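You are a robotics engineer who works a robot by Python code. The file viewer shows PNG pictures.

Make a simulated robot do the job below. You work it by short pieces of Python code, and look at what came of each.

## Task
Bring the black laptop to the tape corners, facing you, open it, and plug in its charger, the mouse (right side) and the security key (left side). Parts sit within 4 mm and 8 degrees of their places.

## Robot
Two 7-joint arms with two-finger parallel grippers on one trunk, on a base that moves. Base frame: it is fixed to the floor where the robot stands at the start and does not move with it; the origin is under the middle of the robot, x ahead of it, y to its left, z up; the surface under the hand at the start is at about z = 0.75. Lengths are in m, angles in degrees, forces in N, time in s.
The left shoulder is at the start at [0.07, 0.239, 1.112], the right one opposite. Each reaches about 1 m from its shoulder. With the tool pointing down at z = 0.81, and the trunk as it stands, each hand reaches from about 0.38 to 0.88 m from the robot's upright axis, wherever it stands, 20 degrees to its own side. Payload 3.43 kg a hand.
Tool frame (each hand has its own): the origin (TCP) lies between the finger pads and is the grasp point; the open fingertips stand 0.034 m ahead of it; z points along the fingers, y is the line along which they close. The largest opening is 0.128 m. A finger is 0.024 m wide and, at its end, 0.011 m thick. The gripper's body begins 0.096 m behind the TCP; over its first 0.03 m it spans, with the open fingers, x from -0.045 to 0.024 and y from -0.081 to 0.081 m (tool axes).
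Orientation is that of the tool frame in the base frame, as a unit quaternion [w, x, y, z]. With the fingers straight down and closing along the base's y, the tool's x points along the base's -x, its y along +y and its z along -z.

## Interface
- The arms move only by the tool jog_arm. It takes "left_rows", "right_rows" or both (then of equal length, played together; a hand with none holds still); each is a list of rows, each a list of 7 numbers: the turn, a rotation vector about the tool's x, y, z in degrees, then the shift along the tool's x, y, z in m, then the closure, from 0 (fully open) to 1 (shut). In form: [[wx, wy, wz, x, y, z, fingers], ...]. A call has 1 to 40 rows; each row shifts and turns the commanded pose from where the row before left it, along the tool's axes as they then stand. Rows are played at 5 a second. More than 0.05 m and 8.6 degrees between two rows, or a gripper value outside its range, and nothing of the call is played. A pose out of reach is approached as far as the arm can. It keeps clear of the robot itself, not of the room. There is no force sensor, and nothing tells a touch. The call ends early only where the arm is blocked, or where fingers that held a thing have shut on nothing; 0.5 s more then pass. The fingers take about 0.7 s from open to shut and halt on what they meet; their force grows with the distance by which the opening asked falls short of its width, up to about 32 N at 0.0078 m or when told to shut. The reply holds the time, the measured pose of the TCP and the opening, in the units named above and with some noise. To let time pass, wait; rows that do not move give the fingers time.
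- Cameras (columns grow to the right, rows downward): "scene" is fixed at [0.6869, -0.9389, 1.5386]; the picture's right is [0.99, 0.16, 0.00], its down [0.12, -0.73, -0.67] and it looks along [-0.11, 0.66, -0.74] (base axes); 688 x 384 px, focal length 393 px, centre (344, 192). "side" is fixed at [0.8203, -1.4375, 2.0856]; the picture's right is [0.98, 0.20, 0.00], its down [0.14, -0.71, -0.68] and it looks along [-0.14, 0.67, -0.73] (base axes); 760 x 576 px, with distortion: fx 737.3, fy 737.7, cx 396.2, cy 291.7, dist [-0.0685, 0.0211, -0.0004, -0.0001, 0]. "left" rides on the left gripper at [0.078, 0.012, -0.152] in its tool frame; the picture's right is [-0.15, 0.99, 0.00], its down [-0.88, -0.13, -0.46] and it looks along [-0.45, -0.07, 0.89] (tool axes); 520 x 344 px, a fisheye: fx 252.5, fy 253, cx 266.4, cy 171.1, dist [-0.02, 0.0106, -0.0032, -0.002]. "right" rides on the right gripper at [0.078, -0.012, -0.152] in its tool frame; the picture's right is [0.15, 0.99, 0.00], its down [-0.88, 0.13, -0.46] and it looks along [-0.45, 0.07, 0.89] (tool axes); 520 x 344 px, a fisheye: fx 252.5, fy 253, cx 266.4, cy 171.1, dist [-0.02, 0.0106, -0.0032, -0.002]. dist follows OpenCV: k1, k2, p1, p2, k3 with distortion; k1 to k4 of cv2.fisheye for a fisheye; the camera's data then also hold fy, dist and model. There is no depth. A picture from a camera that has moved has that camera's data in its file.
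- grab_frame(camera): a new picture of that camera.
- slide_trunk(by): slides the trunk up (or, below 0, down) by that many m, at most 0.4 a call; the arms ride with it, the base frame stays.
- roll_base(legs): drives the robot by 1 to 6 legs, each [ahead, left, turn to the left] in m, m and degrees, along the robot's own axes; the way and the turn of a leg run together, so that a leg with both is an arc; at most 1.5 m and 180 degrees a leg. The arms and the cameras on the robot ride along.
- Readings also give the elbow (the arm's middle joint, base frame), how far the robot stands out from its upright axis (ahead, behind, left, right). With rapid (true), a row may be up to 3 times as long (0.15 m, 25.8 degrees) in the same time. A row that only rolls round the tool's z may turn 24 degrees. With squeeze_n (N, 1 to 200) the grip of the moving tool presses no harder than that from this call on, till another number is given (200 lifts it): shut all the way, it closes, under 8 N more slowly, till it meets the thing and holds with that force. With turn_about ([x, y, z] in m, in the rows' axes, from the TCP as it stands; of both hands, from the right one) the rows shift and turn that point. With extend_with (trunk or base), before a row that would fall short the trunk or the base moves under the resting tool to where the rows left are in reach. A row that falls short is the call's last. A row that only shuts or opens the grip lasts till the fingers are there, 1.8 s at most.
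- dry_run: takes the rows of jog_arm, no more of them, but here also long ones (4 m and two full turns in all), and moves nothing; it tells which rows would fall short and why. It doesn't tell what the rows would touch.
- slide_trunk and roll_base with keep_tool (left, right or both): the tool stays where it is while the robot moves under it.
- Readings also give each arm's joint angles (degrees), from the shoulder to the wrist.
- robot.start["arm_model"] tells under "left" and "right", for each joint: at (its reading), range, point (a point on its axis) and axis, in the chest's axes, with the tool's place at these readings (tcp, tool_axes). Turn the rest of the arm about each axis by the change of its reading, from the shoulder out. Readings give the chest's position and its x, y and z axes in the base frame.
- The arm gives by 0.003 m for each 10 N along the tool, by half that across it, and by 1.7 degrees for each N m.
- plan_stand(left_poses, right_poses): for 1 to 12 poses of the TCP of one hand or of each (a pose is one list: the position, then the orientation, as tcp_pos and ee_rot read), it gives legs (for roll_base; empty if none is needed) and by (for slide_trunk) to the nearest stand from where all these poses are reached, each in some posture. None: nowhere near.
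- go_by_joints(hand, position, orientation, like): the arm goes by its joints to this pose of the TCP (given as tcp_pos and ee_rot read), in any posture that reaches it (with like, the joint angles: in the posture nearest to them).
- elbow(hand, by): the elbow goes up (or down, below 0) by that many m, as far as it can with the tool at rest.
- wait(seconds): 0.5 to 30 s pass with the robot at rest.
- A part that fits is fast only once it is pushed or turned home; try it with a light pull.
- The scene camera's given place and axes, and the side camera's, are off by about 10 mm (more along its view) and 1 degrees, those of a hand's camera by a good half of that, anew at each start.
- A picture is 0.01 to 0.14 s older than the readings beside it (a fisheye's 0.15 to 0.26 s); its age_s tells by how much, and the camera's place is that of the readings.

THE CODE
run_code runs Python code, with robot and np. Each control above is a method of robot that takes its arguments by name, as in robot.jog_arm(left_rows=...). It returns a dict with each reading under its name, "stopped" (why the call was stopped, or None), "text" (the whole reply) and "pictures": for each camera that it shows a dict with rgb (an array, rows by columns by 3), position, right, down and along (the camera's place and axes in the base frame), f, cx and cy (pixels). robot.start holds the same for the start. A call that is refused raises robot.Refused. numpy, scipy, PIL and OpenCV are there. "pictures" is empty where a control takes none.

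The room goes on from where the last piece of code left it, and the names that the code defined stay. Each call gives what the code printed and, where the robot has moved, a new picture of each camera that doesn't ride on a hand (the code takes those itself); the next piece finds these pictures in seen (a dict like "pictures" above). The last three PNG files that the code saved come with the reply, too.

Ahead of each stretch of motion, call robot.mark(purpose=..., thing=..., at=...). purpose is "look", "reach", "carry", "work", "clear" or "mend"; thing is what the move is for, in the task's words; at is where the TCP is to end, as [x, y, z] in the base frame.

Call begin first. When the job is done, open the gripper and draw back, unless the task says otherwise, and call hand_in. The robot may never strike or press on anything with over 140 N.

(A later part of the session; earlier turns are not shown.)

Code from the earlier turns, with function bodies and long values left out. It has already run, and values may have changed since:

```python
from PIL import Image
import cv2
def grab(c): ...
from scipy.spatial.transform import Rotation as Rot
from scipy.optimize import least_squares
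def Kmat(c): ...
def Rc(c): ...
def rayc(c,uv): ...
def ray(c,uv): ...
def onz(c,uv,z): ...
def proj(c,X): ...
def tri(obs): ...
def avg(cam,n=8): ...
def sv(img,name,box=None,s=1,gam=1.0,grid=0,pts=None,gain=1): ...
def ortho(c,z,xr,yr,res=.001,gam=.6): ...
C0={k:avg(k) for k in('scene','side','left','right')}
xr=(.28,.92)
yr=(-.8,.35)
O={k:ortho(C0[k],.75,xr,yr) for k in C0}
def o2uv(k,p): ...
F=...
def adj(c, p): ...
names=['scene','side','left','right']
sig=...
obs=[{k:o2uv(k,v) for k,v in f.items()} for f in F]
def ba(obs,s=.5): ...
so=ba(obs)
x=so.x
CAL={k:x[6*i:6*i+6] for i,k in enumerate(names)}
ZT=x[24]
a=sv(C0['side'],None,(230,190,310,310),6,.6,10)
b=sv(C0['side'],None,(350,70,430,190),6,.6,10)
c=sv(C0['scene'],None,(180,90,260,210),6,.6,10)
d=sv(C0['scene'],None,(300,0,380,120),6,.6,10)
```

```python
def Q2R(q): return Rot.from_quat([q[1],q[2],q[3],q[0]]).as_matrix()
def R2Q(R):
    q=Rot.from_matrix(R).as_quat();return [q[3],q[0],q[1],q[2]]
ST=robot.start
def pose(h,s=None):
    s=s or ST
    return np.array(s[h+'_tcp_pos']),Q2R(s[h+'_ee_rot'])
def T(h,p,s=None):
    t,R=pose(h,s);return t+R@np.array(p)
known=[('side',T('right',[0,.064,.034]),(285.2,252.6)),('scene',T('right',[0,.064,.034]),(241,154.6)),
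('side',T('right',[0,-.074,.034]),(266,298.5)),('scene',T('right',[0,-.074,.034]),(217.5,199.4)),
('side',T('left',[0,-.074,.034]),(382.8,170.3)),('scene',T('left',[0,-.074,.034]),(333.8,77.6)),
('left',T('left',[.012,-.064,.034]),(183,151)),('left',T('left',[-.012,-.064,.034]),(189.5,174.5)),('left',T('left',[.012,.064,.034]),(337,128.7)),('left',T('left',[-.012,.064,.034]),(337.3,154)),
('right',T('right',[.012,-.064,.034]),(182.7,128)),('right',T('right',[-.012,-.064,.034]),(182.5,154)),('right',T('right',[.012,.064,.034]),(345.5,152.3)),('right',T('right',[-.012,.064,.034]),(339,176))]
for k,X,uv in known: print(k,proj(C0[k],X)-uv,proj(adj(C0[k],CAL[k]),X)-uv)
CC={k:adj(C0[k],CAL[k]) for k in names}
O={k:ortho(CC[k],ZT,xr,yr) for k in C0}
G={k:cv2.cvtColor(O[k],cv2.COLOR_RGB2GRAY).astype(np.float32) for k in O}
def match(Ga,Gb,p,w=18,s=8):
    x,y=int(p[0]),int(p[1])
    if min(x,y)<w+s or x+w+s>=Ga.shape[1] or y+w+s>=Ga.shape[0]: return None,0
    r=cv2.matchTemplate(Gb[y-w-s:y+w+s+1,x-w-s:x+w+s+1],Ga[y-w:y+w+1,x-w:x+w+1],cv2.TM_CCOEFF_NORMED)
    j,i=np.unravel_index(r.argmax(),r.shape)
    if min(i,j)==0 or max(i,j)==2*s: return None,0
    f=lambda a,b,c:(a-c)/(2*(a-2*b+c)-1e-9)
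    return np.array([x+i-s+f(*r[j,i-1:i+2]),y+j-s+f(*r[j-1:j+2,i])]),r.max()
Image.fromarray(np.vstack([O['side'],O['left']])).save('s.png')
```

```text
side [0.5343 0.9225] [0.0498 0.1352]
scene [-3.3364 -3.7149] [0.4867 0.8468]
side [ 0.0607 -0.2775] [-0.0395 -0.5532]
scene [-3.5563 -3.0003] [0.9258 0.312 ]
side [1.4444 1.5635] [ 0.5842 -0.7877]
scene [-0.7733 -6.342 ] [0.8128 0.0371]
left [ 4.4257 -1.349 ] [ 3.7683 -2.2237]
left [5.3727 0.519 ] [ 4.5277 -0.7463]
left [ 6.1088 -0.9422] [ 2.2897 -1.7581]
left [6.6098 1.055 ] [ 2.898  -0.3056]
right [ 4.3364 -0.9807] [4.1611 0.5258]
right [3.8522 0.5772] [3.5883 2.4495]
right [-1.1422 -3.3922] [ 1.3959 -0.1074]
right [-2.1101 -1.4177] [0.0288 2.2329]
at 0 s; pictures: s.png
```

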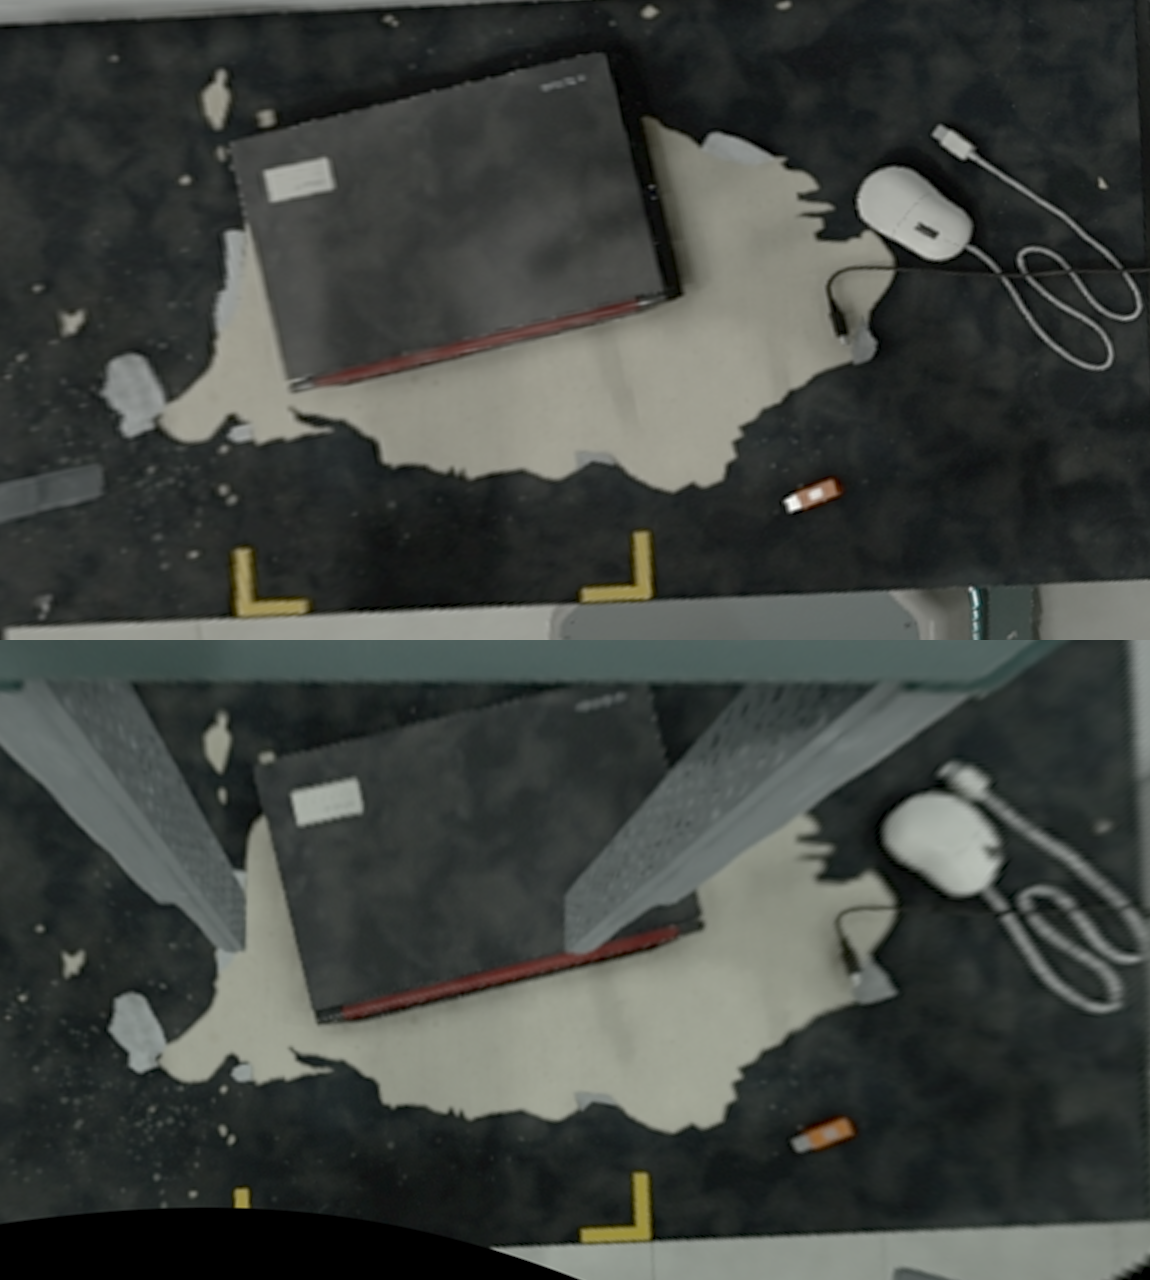

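```python
FP=[(641,535),(585,595),(243,552),(304,606),(72,321),(216,100),(240,432),(310,418),(385,458),(458,472),(597,460),(675,487),(735,440),(815,205),(820,235),(228,494),(184,180),(38,288),(193,554),(1102,183),(650,30),(783,27),(185,435),(640,575),(245,585)]
obs=[]
for p in FP:
    o={'side':proj(CC['side'],[xr[1]-p[1]*.001,yr[1]-p[0]*.001,ZT])};inf={}
    for k in('scene','left','right'):
        q,sc=match(G['side'],G[k],p,w=14)
        if q is not None and sc>.88:
            o[k]=proj(CC[k],[xr[1]-q[1]*.001,yr[1]-q[0]*.001,ZT]);inf[k]=np.round(q-p,1)
    print(p,inf)
    if len(o)>1: obs.append(o)
def ba(obs,s=.3):
    X0=np.array([onz(CC['side'],o['side'],ZT)[:2] for o in obs])
    def res(x):
        z=x[24];X=np.c_[x[25:].reshape(-1,2),np.full(len(obs),z)];r=[]
        for i,k in enumerate(names):
            p=x[6*i:6*i+6];c=adj(C0[k],p);r.append(p/sig[k])
            idx=[j for j,o in enumerate(obs) if k in o]
            r.append(((proj(c,X[idx])-np.array([obs[j][k] for j in idx]))/s).ravel())
            for kk,XX,uv in known:
                if kk==k: r.append((proj(c,XX)-uv)/(.5 if k in('scene','side') else 1))
        return np.concatenate(r)
    return least_squares(res,np.r_[np.concatenate([CAL[k] for k in names]),ZT,X0.ravel()],x_scale=.01,loss='soft_l1')
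so=ba(obs);x=so.x;print(x[:24].reshape(4,6),x[24],so.cost,np.sqrt(np.diag(np.linalg.inv(so.jac.T@so.jac)))[24:29])
CAL={k:x[6*i:6*i+6] for i,k in enumerate(names)};ZT=x[24]
CC={k:adj(C0[k],CAL[k]) for k in names}
for k,X,uv in known: print(k,proj(CC[k],X)-uv)
print('lid corner',tri([(CC['side'],(494.3,212.7)),(CC['scene'],(427,123.8)),(CC['left'],(334,205.5))]))
print('sticker',tri([(CC['side'],(477.3,227.6)),(CC['scene'],(414,136)),(CC['left'],(302.7,196.8))]))
print('key',tri([(CC['side'],(312.3,361.2)),(CC['scene'],(269.8,258.3)),(CC['right'],(211.2,147.7))]))
print('tape',onz(CC['side'],[(295.7,299),(328.8,197.7)],ZT))
```

```text
(641, 535) {'scene': array([-0.9,  0.7]), 'left': array([-0.6,  1. ]), 'right': array([-0.1,  1.1])}
(585, 595) {'scene': array([-1.7,  0.7]), 'left': array([-0.1,  0.3]), 'right': array([-0. ,  1.5])}
(243, 552) {'scene': array([ 0.6, -0.5]), 'left': array([-0.8, -0.2]), 'right': array([-0.6,  0.6])}
(304, 606) {'scene': array([ 1. , -0.6]), 'right': array([0.1, 1.6])}
(72, 321) {'scene': array([ 1.9, -0.5]), 'left': array([1.1, 0.4]), 'right': array([0.3, 1.1])}
(216, 100) {'scene': array([0.5, 0.3]), 'left': array([1.4, 2.7])}
(240, 432) {'scene': array([-0.6,  0.2]), 'left': array([ 1.6, -0.1]), 'right': array([-0.2, -1. ])}
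(310, 418) {'scene': array([0.6, 0.3]), 'left': array([-1.4,  0.3]), 'right': array([1. , 0.9])}
(385, 458) {'scene': array([-0.8,  0.6]), 'left': array([-0.4,  0.4]), 'right': array([0.1, 0.6])}
(458, 472) {'scene': array([-0.7,  1.1]), 'left': array([-0.6,  0.5]), 'right': array([0. , 0.8])}
(597, 460) {'scene': array([-1.3,  1.3]), 'left': array([1.4, 0.6])}
(675, 487) {'scene': array([-0.8,  1.2]), 'left': array([-0.1,  1.2]), 'right': array([0.2, 1. ])}
(735, 440) {'scene': array([-0.4,  1.3]), 'left': array([-0. ,  1.6]), 'right': array([0.4, 1.2])}
(815, 205) {'scene': array([-0.2,  0.7]), 'left': array([1.1, 2.1])}
(820, 235) {'scene': array([-0.4,  0.8]), 'left': array([1.2, 1.5])}
(228, 494) {'scene': array([ 1. , -0.2]), 'left': array([-0.6,  0.3]), 'right': array([-0.5,  0.7])}
(184, 180) {'scene': array([0.4, 0.2])}
(38, 288) {'scene': array([0.2, 0.1]), 'left': array([2.4, 0.4])}
(193, 554) {'scene': array([ 0.7, -0.1]), 'left': array([-0.4, -1. ]), 'right': array([-0.2,  0.6])}
(1102, 183) {}
(650, 30) {'scene': array([0. , 0.1])}
(783, 27) {'scene': array([-0.3, -0. ])}
(185, 435) {'scene': array([0.1, 0.2]), 'left': array([0. , 0.1]), 'right': array([0.5, 0.6])}
(640, 575) {'scene': array([-0.9,  0.9]), 'left': array([-0.8,  0.8]), 'right': array([-0.3,  1.1])}
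(245, 585) {'scene': array([-0.1, -0.7]), 'right': array([-0.9, -3.4])}
[[ 0.0179 -0.0055  0.0012  0.003   0.0089 -0.0165]
 [-0.0033  0.0006  0.0112 -0.0012 -0.0016  0.0055]
 [-0.0013  0.0162  0.0029  0.0012  0.0001 -0.0048]
 [ 0.0057 -0.0065 -0.0102  0.0027 -0.0009  0.0071]] 0.7503656375309187 29.422368085048717 [0.0011 0.0007 0.0006 0.0007 0.0007]
side [-0.1802  0.3738]
scene [-0.2329  0.4474]
side [-0.192  -0.4016]
scene [ 0.0257 -0.2486]
side [ 0.1414 -0.4258]
scene [ 0.2647 -0.1761]
left [ 0.7478 -1.0883]
left [1.5799 0.2241]
left [-1.0998 -0.6104]
left [-0.45    0.7572]
right [ 0.3172 -0.7387]
right [-0.1893  1.6674]
right [ 0.2084 -0.9591]
right [-1.2756  1.8705]
lid corner (array([0.781 , 0.0957, 0.7757]), [array([-0.1, -0.1]), array([-0.1,  0.3]), array([0.2, 0.3])])
sticker (array([0.7431, 0.0257, 0.7774]), [array([-0.1, -0. ]), array([0.1, 0. ]), array([-0., -0.])])
key (array([ 0.4282, -0.4691,  0.7595]), [array([ 0. , -0.1]), array([0. , 0.1]), array([-0., -0.])])
tape [[ 0.3344 -0.2848  0.7504]
 [ 0.3172  0.1042  0.7504]]
at 0 s; pictures: none, as the robot has not moved
```

```python
def orthog(c,z,xr,yr,res=.001,gam=.6,step=.05,pts=None,polys=None):
    im=np.ascontiguousarray(ortho(c,z,xr,yr,res,gam))
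    P=lambda p:(int(round((yr[1]-p[1])/res)),int(round((xr[1]-p[0])/res)))
    for X in np.arange(np.ceil(xr[0]/step)*step,xr[1],step):
        cv2.putText(im,'%.2f'%X,(2,P((X,0))[1]+4),0,.4,(0,255,255))
        for Y in np.arange(np.ceil(yr[0]/step)*step,yr[1],step): cv2.circle(im,P((X,Y)),1,(0,255,255),-1)
    for Y in np.arange(np.ceil(yr[0]/step)*step,yr[1],step): cv2.putText(im,'%.2f'%Y,(P((0,Y))[0]-15,12),0,.4,(0,255,255))
    for p in (pts if pts is not None else []): cv2.drawMarker(im,P(p),(255,0,255),cv2.MARKER_CROSS,9,1)
    for pl in (polys or []): cv2.polylines(im,[np.array([P(p) for p in pl])],True,(255,0,255),1)
    return im
def save(im,n): Image.fromarray(im).save(n+'.png')
save(np.vstack([orthog(CC[k],.777,(.5,.9),(-.37,.13),.0006) for k in('side','left')]),'s')
save(np.vstack([orthog(CC[k],.7504,(.29,.42),(-.35,.15),.0005) for k in('side','scene','left','right')]),'l')
a=sv(C0['scene'],None,(350,200,470,235),9,.4,10,gain=1.5);b=sv(C0['side'],None,(400,305,520,340),9,.4,10,gain=1.5);c=sv(C0['right'],None,(265,220,445,275),6,.4,10,gain=1.5)
save(np.vstack([a,b,c]),'r')
```

```text
at 0 s; pictures: s.png, l.png, r.png
```

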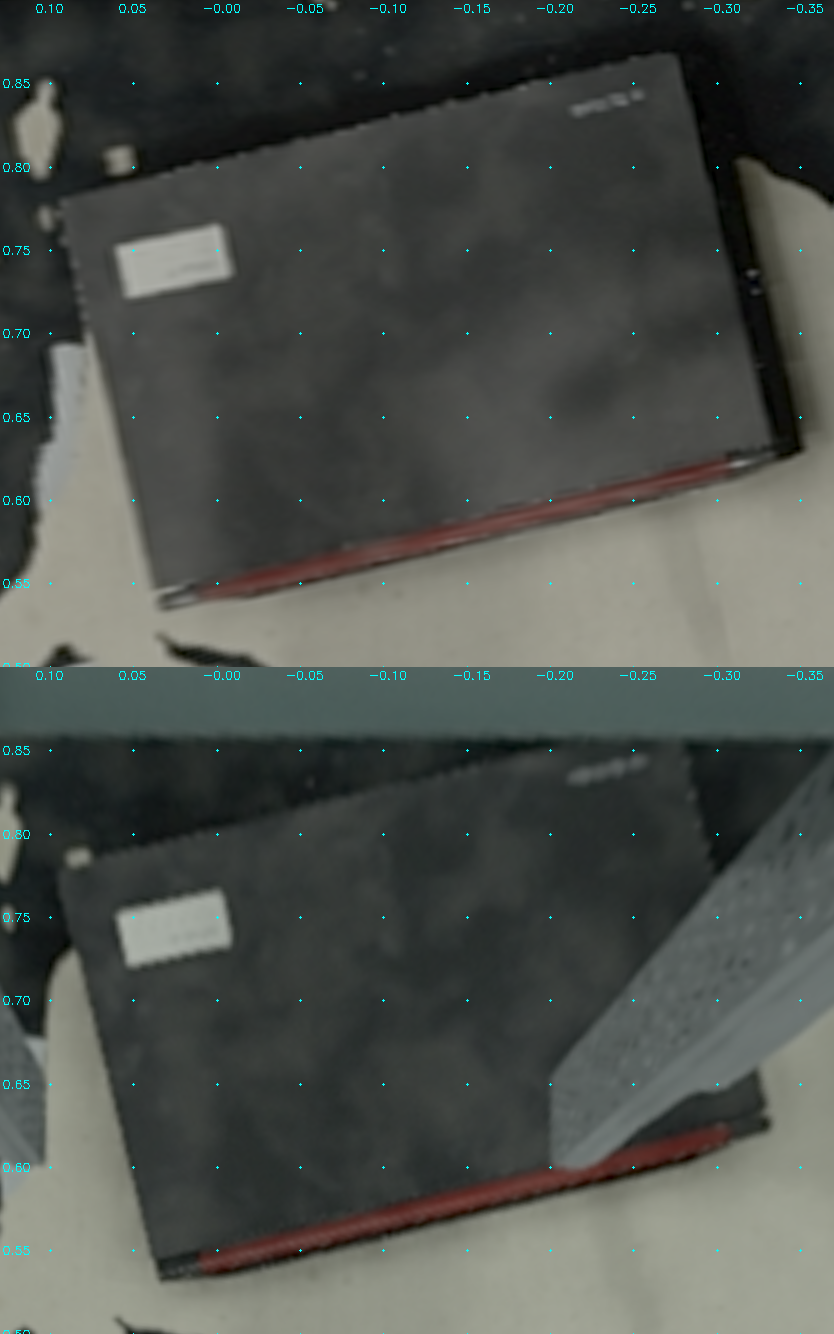

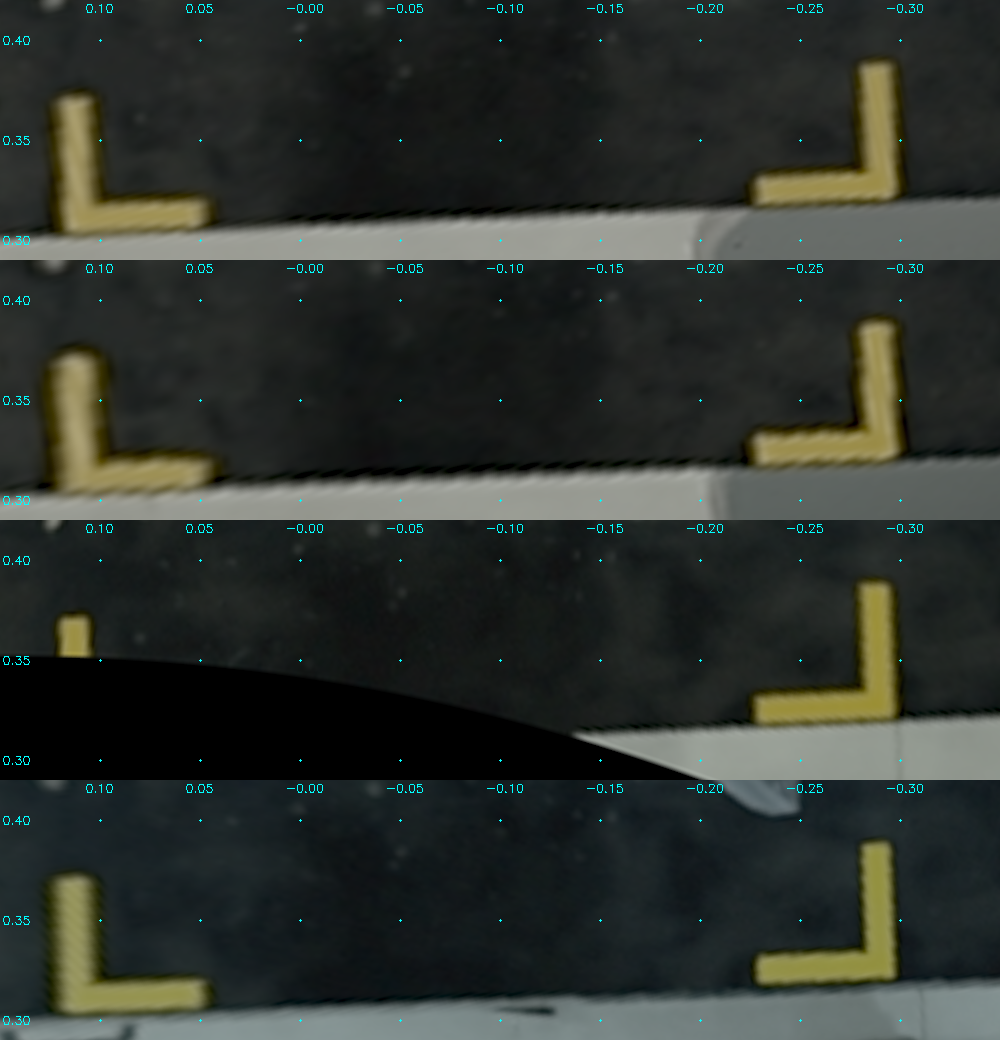

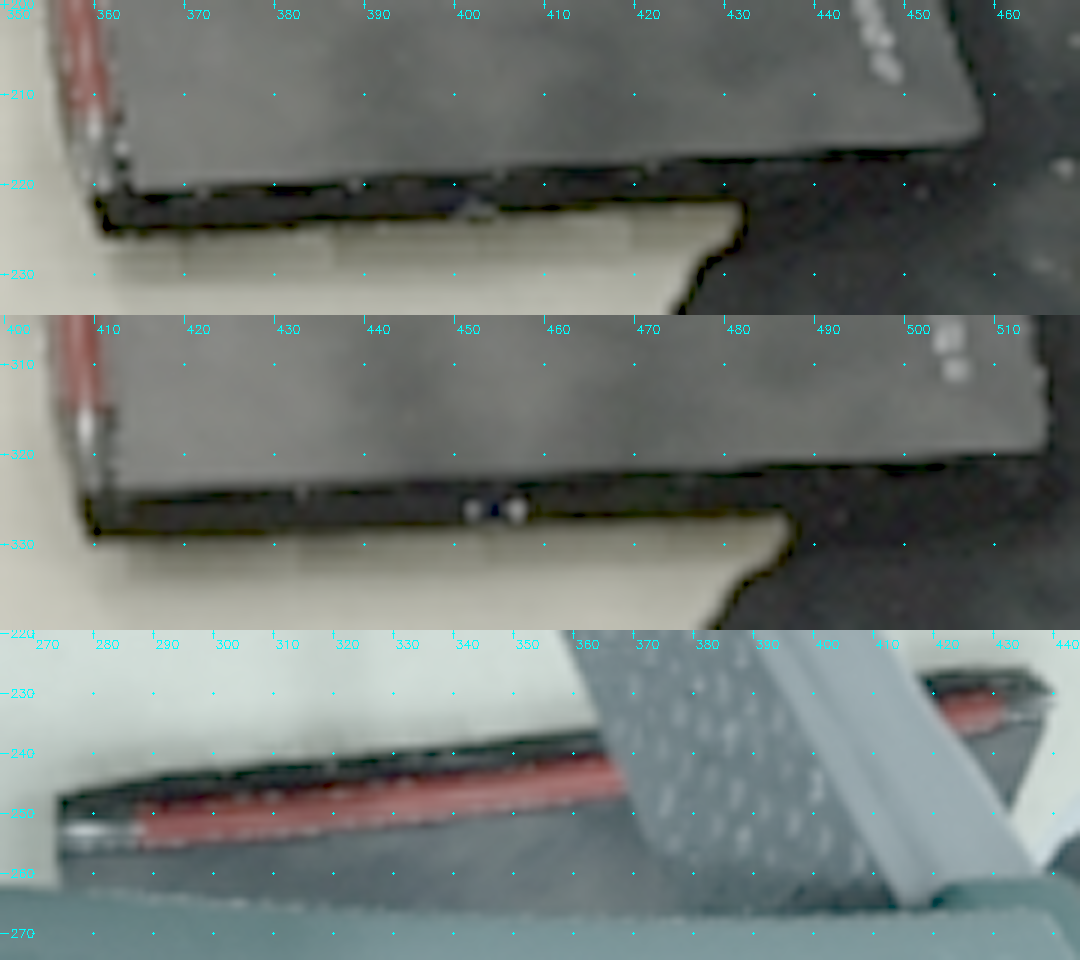

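```python
def cam(k,n=8): return adj(avg(k,n),CAL[k])
A={k:cam(k,30) for k in('scene','side')}
def stretch(c,box,s,lo,hi,grid=10,pts=None): return sv((c['rgb']-lo)*255/(hi-lo),None,box,s,1,grid,pts)
save(np.vstack([stretch(A['scene'],(400,195,480,235),12,5,50),stretch(A['side'],(455,300,535,340),12,5,50)]),'r')
a=sv(A['side'],None,(440,422,480,456),12,1,10);b=sv(A['scene'],None,(396,322,436,356),12,1,10)
c=sv(A['side'],None,(368,365,408,399),12,.7,10);d=sv(A['scene'],None,(322,260,362,294),12,.7,10)
e=sv(A['side'],None,(292,343,332,377),12,.8,10);f=sv(C0['right'],None,(195,130,235,164),12,.8,10)
save(np.vstack([np.hstack([a,b]),np.hstack([c,d]),np.hstack([e,f])]),'s')
sv(A['side'],'l',None,1.7,.55,50)
print('table back',onz(CC['side'],[(542,156),(533,530)],ZT),'front',onz(CC['side'],[(343,140),(226,490)],ZT))
print('base corner',tri([(CC['side'],(298,274)),(CC['right'],(441,62))]), tri([(CC['side'],(235,276)),(CC['right'],(438.5,10)),(CC['scene'],(221,182))]))
```

```text
table back [[ 0.8955  0.4093  0.7504]
 [ 0.9475 -0.778   0.7504]] front [[ 0.2905  0.3793  0.7504]
 [ 0.3416 -0.8079  0.7504]]
base corner (array([0.1125, 0.3014, 0.2089]), [array([ 0.3, -0.3]), array([-0.2, -0.3])]) (array([-0.086 ,  0.2088,  0.2559]), [array([-0.4, -0.5]), array([-0.2,  0. ]), array([0.3, 0.2])])
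at 0 s; pictures: r.png, s.png, l.png
```

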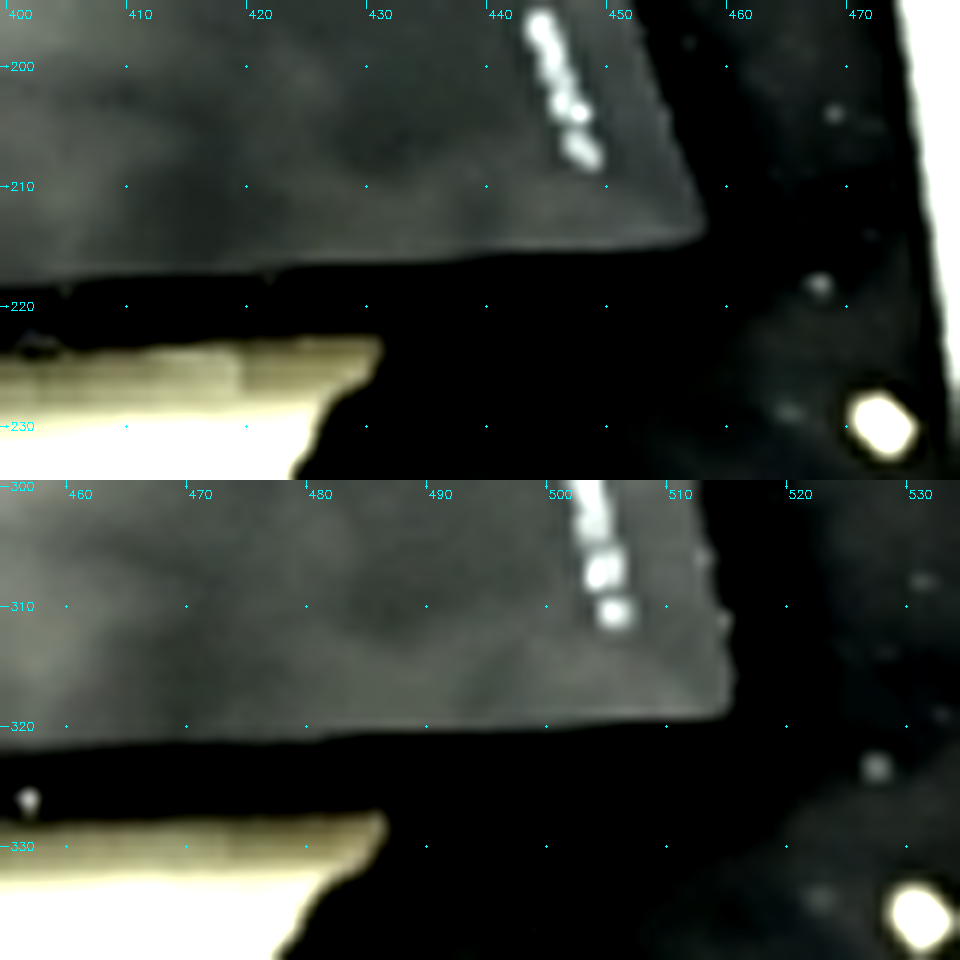

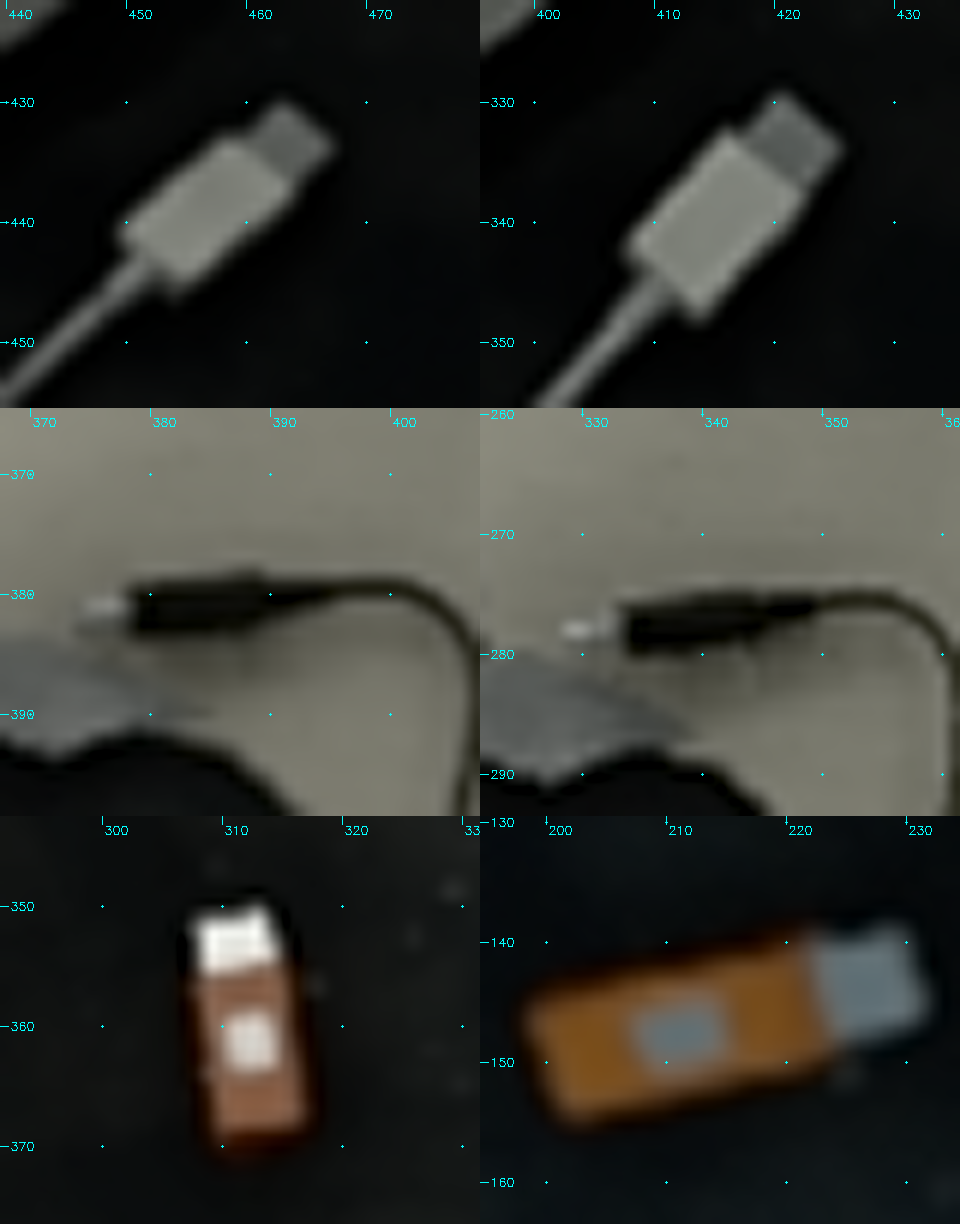

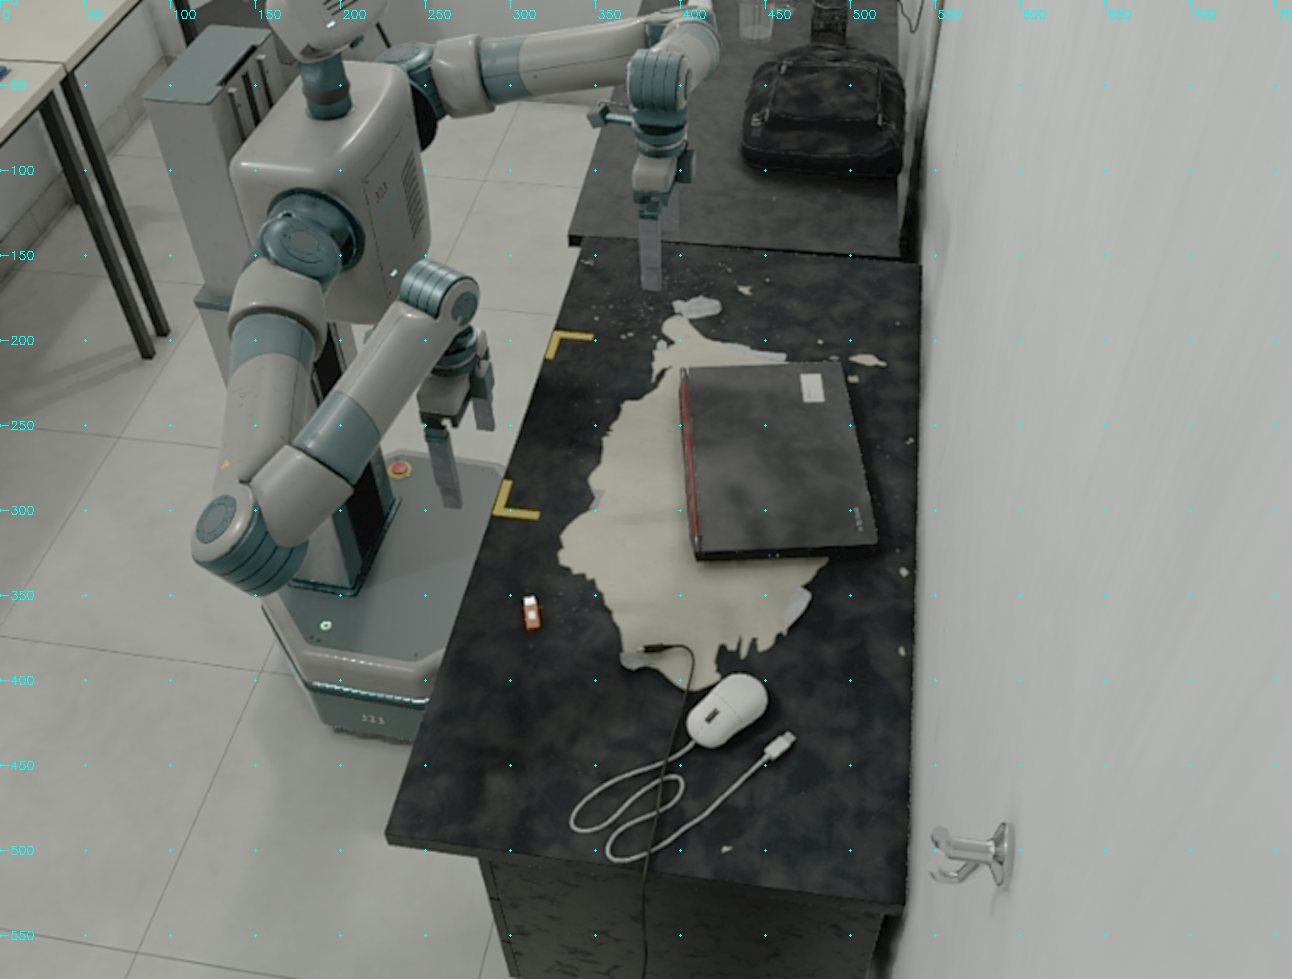

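```python
from scipy.spatial.transform import Slerp
D=np.deg2rad
def Rz(a): return Rot.from_euler('z',a,degrees=True).as_matrix()
def Ry(a): return Rot.from_euler('y',a,degrees=True).as_matrix()
def Rx(a): return Rot.from_euler('x',a,degrees=True).as_matrix()
def Rdown(alpha,tilt=0):
    # tool x at azimuth alpha; tilt>0: the fingers lean toward +tool x
    return Rz(alpha)@np.diag([1.,-1,-1])@Ry(tilt)
CMD={h:[pose(h)[0],Rdown(180),0.] for h in('left','right')}
def mkrows(h,path):
    p,R,g=CMD[h];rows=[]
    for p1,R1,g1 in path:
        rows.append([*np.rad2deg(Rot.from_matrix(R.T@R1).as_rotvec()),*(R.T@(np.array(p1)-p)),float(g1)]);p,R=np.array(p1),R1
    return [[float(v) for v in r] for r in rows]
def dry(left=None,right=None):
    kw={h+'_rows':mkrows(h,p) for h,p in(('left',left),('right',right)) if p}
    r=robot.dry_run(**kw);print(r['text']);return r
def hold(c,phi,gap=0,dz=0):
    u=Rz(phi)[:,0];c=np.r_[c[:2],0]
    Rr=Rdown(phi+180,-10);pr=c+u*(.1275+gap)+[0,0,.776+dz]-Rr@np.array([.012,0,.015])
    Rl=Rdown(phi);pl=c-u*(.1275+.012+gap)+[0,0,.791+dz]
    return (pl,Rl,0),(pr,Rr,0)
c0=np.array([.7015,-.120]);c1=np.array([.4577,-.085])
l0,r0=hold(c0,13.6,.01,.1)
Lp=[(CMD['left'][0]*(1-s)+l0[0]*s,Rdown(-180+193.6*s),0) for s in(.33,.66,1)]
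Rp=[(CMD['right'][0]*(1-s)+r0[0]*s+np.array([.1,-.1,0])*np.sin(np.pi*s),Rdown(180+13.6*s,-10*s),0) for s in(.33,.66,1)]
for s in np.linspace(0,1,11):
    l,r=hold(c0+(np.array([.53,-.085])-c0)*s,13.6-191.6*s);Lp.append(l);Rp.append(r)
l,r=hold(c1,-178);Lp.append(l);Rp.append(r)
r=dry(Lp,Rp);print({k:v for k,v in r.items() if k!='text'})
```

```text
left hand would fall short: row 4 (row 4: the arm would meet the other arm; short by 0.091 m and 1.0 degrees; another posture of the arm reaches the last pose; with extend_with the robot looks for a place from which the rows are in reach)
right hand would fall short: row 3, 4 (row 3: the arm would meet the other arm; short by 0.012 m and 0.0 degrees; another posture of the arm reaches the last pose; with extend_with the robot looks for a place from which the rows are in reach)
{'stopped': None, 'left hand would fall short': 'row 4 (row 4: the arm would meet the other arm; short by 0.091 m and 1.0 degrees; another posture of the arm reaches the last pose; with extend_with the robot looks for a place from which the rows are in reach)', 'right hand would fall short': 'row 3, 4 (row 3: the arm would meet the other arm; short by 0.012 m and 0.0 degrees; another posture of the arm reaches the last pose; with extend_with the robot looks for a place from which the rows are in reach)', 'pictures': {}}
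at 0 s; pictures: scene, side
```

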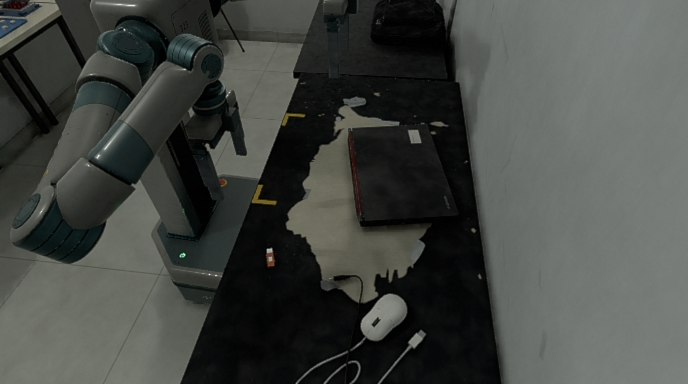

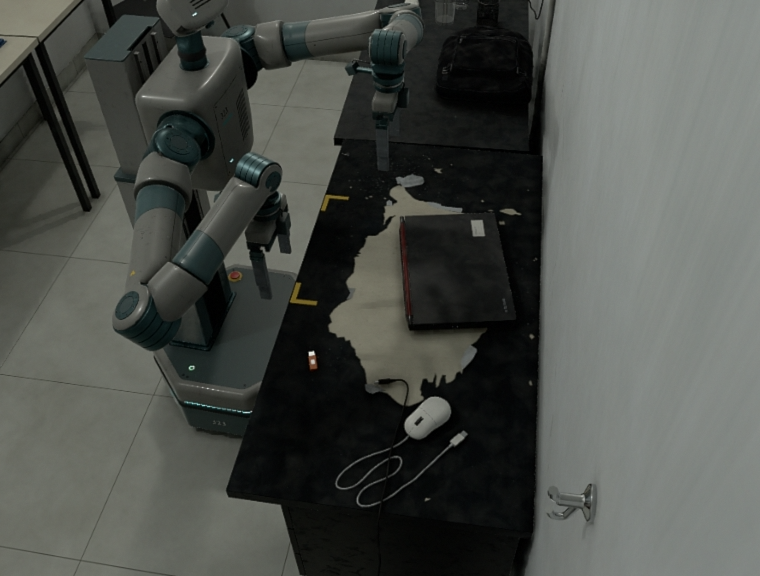

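```python
def hold(c,phi,gap=0,dz=0,dl=.045,dr=-.045,tr=10,tl=0):
    u=Rz(phi)[:,0];v=Rz(phi)[:,1];c=np.r_[c[:2],0]
    Rr=Rdown(phi+180,-tr);pr=c+u*(.1275+gap)+v*dr+[0,0,.776+dz]-Rr@np.array([.012,0,.015])
    Rl=Rdown(phi,tl);pl=c-u*(.1275+gap)+v*dl+[0,0,.757+dz]-Rl@np.array([.012,0,.034])
    return (pl,Rl,0),(pr,Rr,0)
for dl,dr in[(.045,-.045),(.07,-.02),(.055,-.055),(.02,-.07)]:
    kw=dict(dl=dl,dr=dr)
    l0,r0=hold(c0,13.6,.01,.06,**kw)
    Lp=[(CMD['left'][0]*(1-s)+l0[0]*s,Rdown(-180+193.6*s),0) for s in(.33,.66,1)]
    Rp=[(CMD['right'][0]*(1-s)+r0[0]*s+np.array([.1,-.1,0])*np.sin(np.pi*s),Rdown(180+13.6*s,-10*s),0) for s in(.33,.66,1)]
    for s in np.linspace(0,1,11):
        l,r=hold(c0+(np.array([.53,-.085])-c0)*s,13.6-191.6*s,**kw);Lp.append(l);Rp.append(r)
    l,r=hold(c1,-178,**kw);Lp.append(l);Rp.append(r)
    print(kw);r=dry(Lp,Rp)
```

```text
{'dl': 0.045, 'dr': -0.045}
every row is in reach
{'dl': 0.07, 'dr': -0.02}
every row is in reach
{'dl': 0.055, 'dr': -0.055}
every row is in reach
{'dl': 0.02, 'dr': -0.07}
every row is in reach
at 0 s; pictures: scene, side
```

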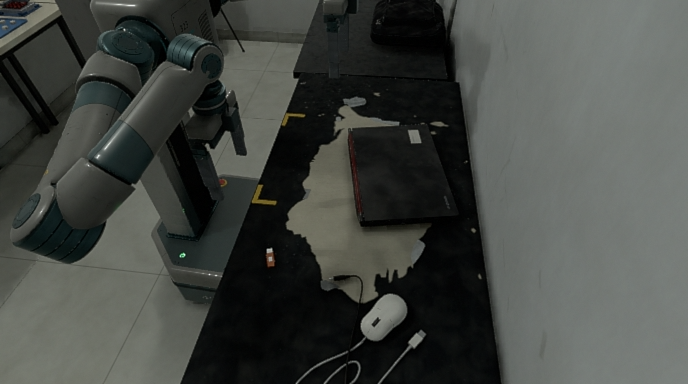

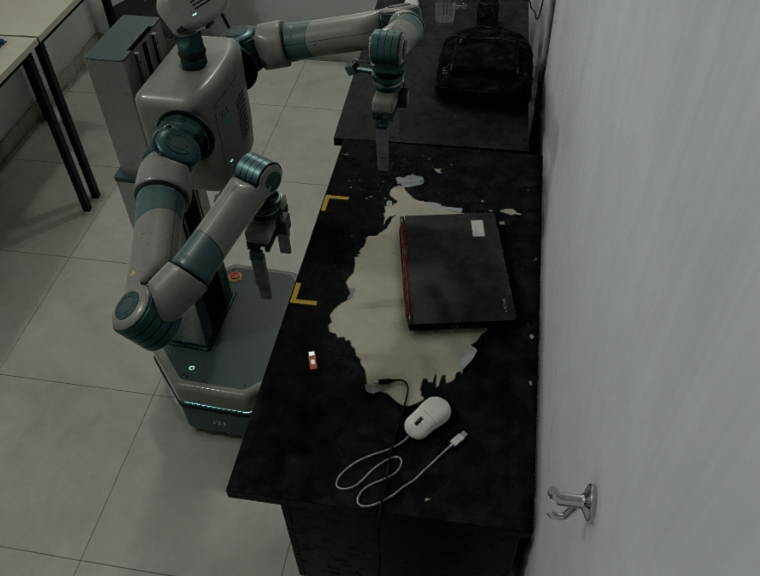

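```python
def ease(n,a=.2):
    t=(np.arange(n)+.5)/n;v=np.minimum(1,np.minimum(t,1-t)/a+.5/(n*a));return np.cumsum(v)/v.sum()
def show(s=None):
    s=s or ST
    print('t',s['time_s'],'stopped',s['stopped'],'base',s.get('robot x, y, heading'),'chest',s.get('chest position'))
    for h in('left','right'):
        p,R=pose(h,s);print(' ',h,p,'err mm',np.round((p-CMD[h][0])*1e3,1),'deg',np.round(np.rad2deg(Rot.from_matrix(R@CMD[h][1].T).as_rotvec()),1),'open',s[h+'_opening'],'q',s[h+'_joint angles'],'elb',s[h+'_elbow'])
def move(left=None,right=None,quiet=False,**kw):
    global ST
    paths={h:list(p) for h,p in(('left',left),('right',right)) if p}
    n=max(len(p) for p in paths.values())
    for p in paths.values(): p+= [p[-1]]*(n-len(p))
    for i in range(0,n,40):
        r=robot.jog_arm(**{h+'_rows':mkrows(h,p[i:i+40]) for h,p in paths.items()},**kw);ST=r
        for h,p in paths.items():
            e=p[i:i+40][-1];CMD[h]=[np.array(e[0]),e[1],e[2]]
        if r['stopped']: print('STOPPED',r['text']);break
    if not quiet: show()
    return r
def bez(P,s):
    P=[np.array(p,float) for p in P]
    while len(P)>1: P=[a*(1-s)+b*s for a,b in zip(P[:-1],P[1:])]
    return P[0]
def seg(a,b,n,via=(),e=True):
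    rv=Rot.from_matrix(a[1].T@b[1]).as_rotvec()
    return [(bez([a[0],*via,b[0]],s),a[1]@Rot.from_rotvec(rv*s).as_matrix(),a[2]*(1-s)+b[2]*s) for s in (ease(n) if e else np.arange(1,n+1)/n)]
l0,r0=hold(c0,13.6,.008,.04)
S=ease(27,.13)
Lp=[(bez([CMD['left'][0],l0[0]+[0,0,.15],l0[0]],s),Rdown(-180+193.6*s),0) for s in S]
Rp=[(bez([CMD['right'][0],[.75,-.42,.95],r0[0]+[0,0,.07],r0[0]],s),Rdown(180+13.6*s,-10*min(1,1.5*s)),0) for s in S]
r=dry(Lp,Rp)
if 'every row' in r['text']:
    robot.mark(purpose='reach',thing='black laptop',at=r0[0].tolist())
    r=move(Lp,Rp);print(r['text'])
    C1={k:avg(k) for k in names};S1=ST
    save(np.vstack([sv(C1[k],None,None,2,.6) for k in('left','right')]),'l')
```

```text
every row is in reach
t 6.8 stopped None base [0.0014, -0.0027, -0.0] chest [0.0051, 0.0001, 1.1108]
  left [ 0.5469 -0.1085  0.8322] err mm [-0.7  2.4  1.2] deg [-0.2  0.1  0.1] open 0.1279 q [94.9, 1.8, -102.6, 90.9, -85.4, 77.3, 101.7] elb [0.4994, 0.2187, 1.1407]
  right [ 0.8518 -0.1269  0.8327] err mm [-0.9  2.8 -0.2] deg [0.1 0.4 0. ] open 0.1282 q [83.0, 7.9, -76.6, 37.0, -106.5, 82.2, -165.4] elb [0.4943, -0.2648, 1.0675]
time_s: 6.8
left_tcp_pos: [0.5469, -0.1085, 0.8322]
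left_ee_rot: [0.002, 0.993, 0.119, -0.001]
left_opening: 0.1279
left_joint angles: [94.9, 1.8, -102.6, 90.9, -85.4, 77.3, 101.7]
left_elbow: [0.4994, 0.2187, 1.1407]
right_tcp_pos: [0.8518, -0.1269, 0.8327]
right_ee_rot: [0.083, -0.118, 0.99, 0.012]
right_opening: 0.1282
right_joint angles: [83.0, 7.9, -76.6, 37.0, -106.5, 82.2, -165.4]
right_elbow: [0.4943, -0.2648, 1.0675]
left joints allow a turn about the tool's z of: [270.0, -70.0]
right joints allow a turn about the tool's z of: [340.0, 0.0]
trunk travel left (down, up): [-0.592, 0.348]
robot x, y, heading: [0.0014, -0.0027, -0.0]
stands out: [0.886, 0.299, 0.305, 0.348]
chest position: [0.0051, 0.0001, 1.1108]
chest axes: [[1.0, 0.0, -0.0052], [0.0, 1.0, 0.0006], [0.0052, -0.0006, 1.0]]
at 7 s; pictures: scene, side, l.png
```

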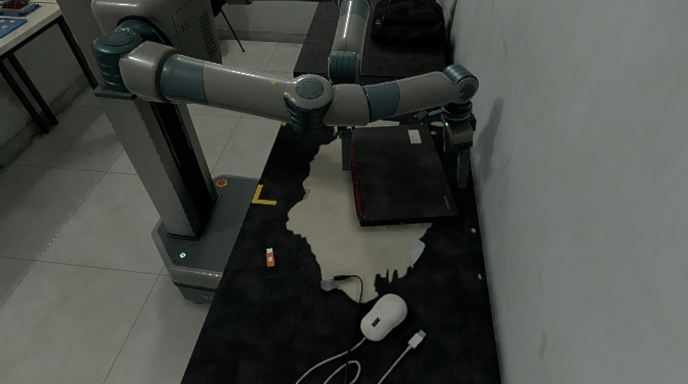

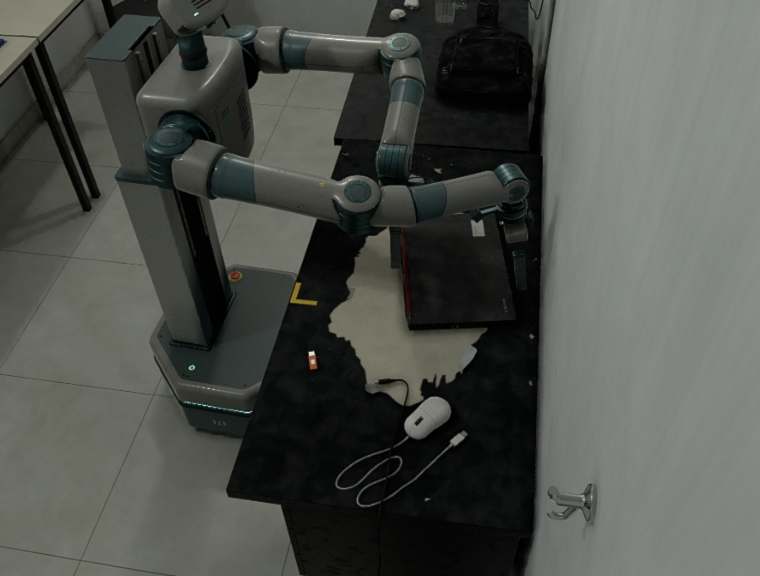

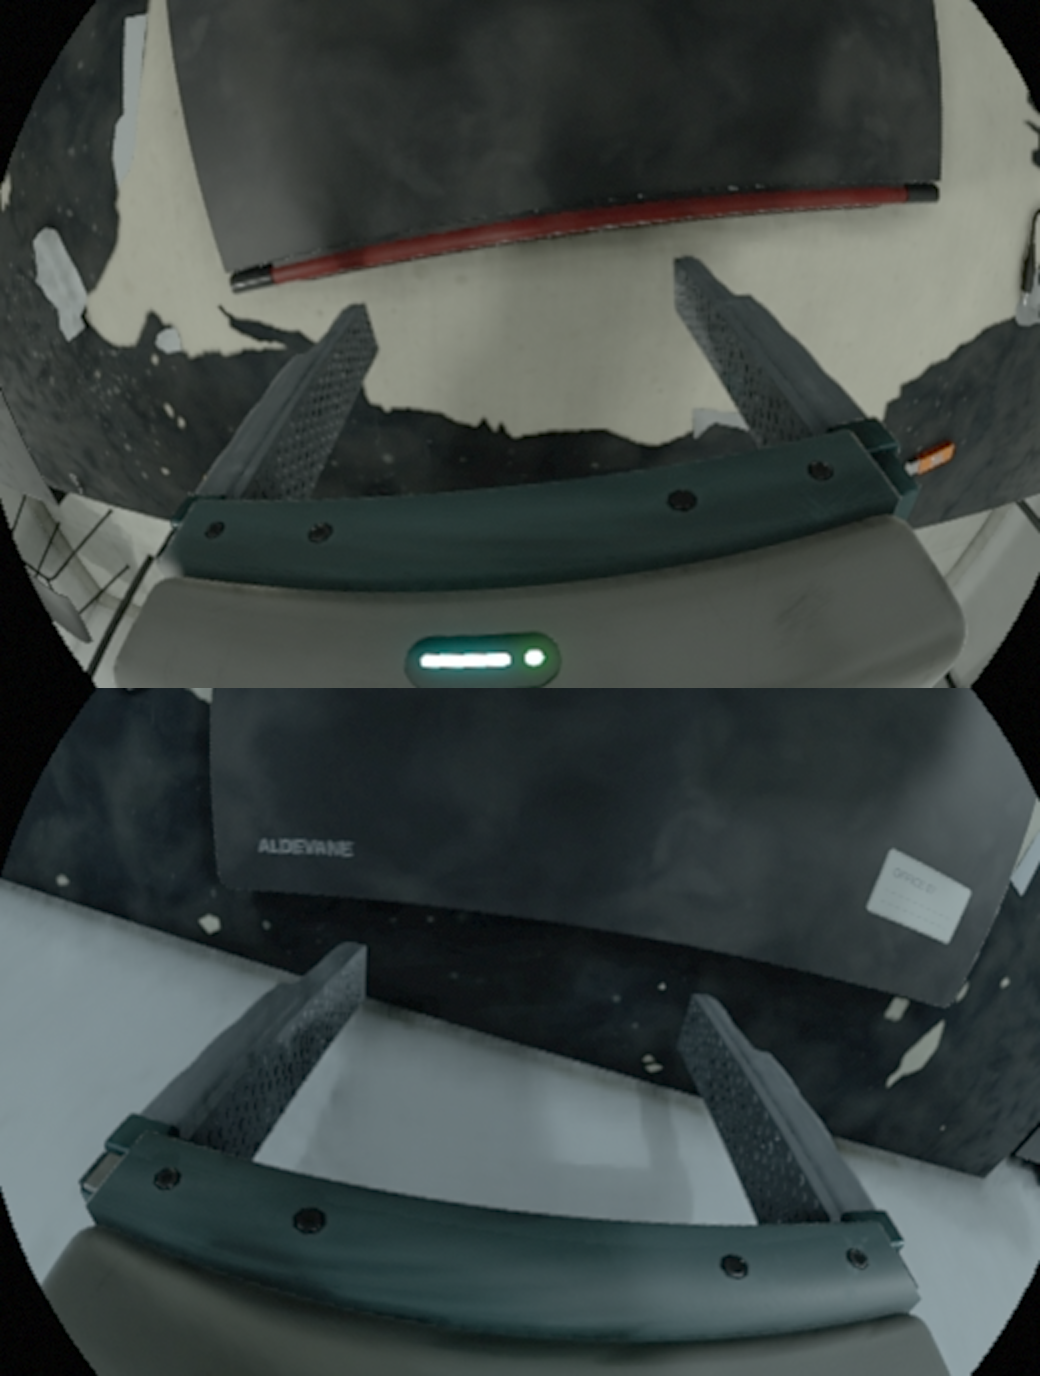

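```python
def rect(c,phi,a=.1275,b=.19): return [np.array(c[:2])+Rz(phi)[:2,:2]@np.array(p) for p in[(a,b),(a,-b),(-a,-b),(-a,b)]]
CC1={k:adj(C1[k],CAL[k]) for k in names}
tips=[T(h,[x,y,.034]) for h in('left','right') for x in(-.012,.012) for y in(-.07,.07)]
save(np.vstack([orthog(CC1['right'],.777,(.7,.93),(-.38,.14),.0005,polys=[rect(c0,13.6)],pts=tips),orthog(CC1['left'],.773,(.48,.72),(-.38,.14),.0005,polys=[rect(c0,13.6)],pts=tips)]),'l')
GS=cv2.cvtColor(ortho(A['side'],ZT,xr,yr),cv2.COLOR_RGB2GRAY).astype(np.float32)
def cmp(c,thr=.85):
    g=cv2.GaussianBlur(cv2.cvtColor(ortho(c,ZT,xr,yr),cv2.COLOR_RGB2GRAY).astype(np.float32),(0,0),1);out=[]
    for p in FP:
        q,sc=match(GS,g,p,w=14)
        if q is not None and sc>thr: out.append((p,q));print(p,np.round(q-p,1),round(float(sc),2),end='; ')
    print();return out
cmp(CC1['left']);cmp(CC1['right'])
```

```text
(72, 321) [1.2 1.3] 0.9; (240, 432) [ 0.2 -0.6] 0.98; (310, 418) [-1.7 -1.3] 0.98; (385, 458) [-1.5 -2.1] 0.98; (458, 472) [-2.7 -2.5] 0.99; (735, 440) [-5.3 -2.6] 0.99; (228, 494) [-0.9 -1.5] 0.96; (193, 554) [-0.2 -2.3] 0.98; (185, 435) [-0.2 -1.4] 1.0; 
(216, 100) [-0.1  0.4] 0.99; (184, 180) [-0.5 -0.2] 0.98;
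at 7 s; pictures: l.png
```

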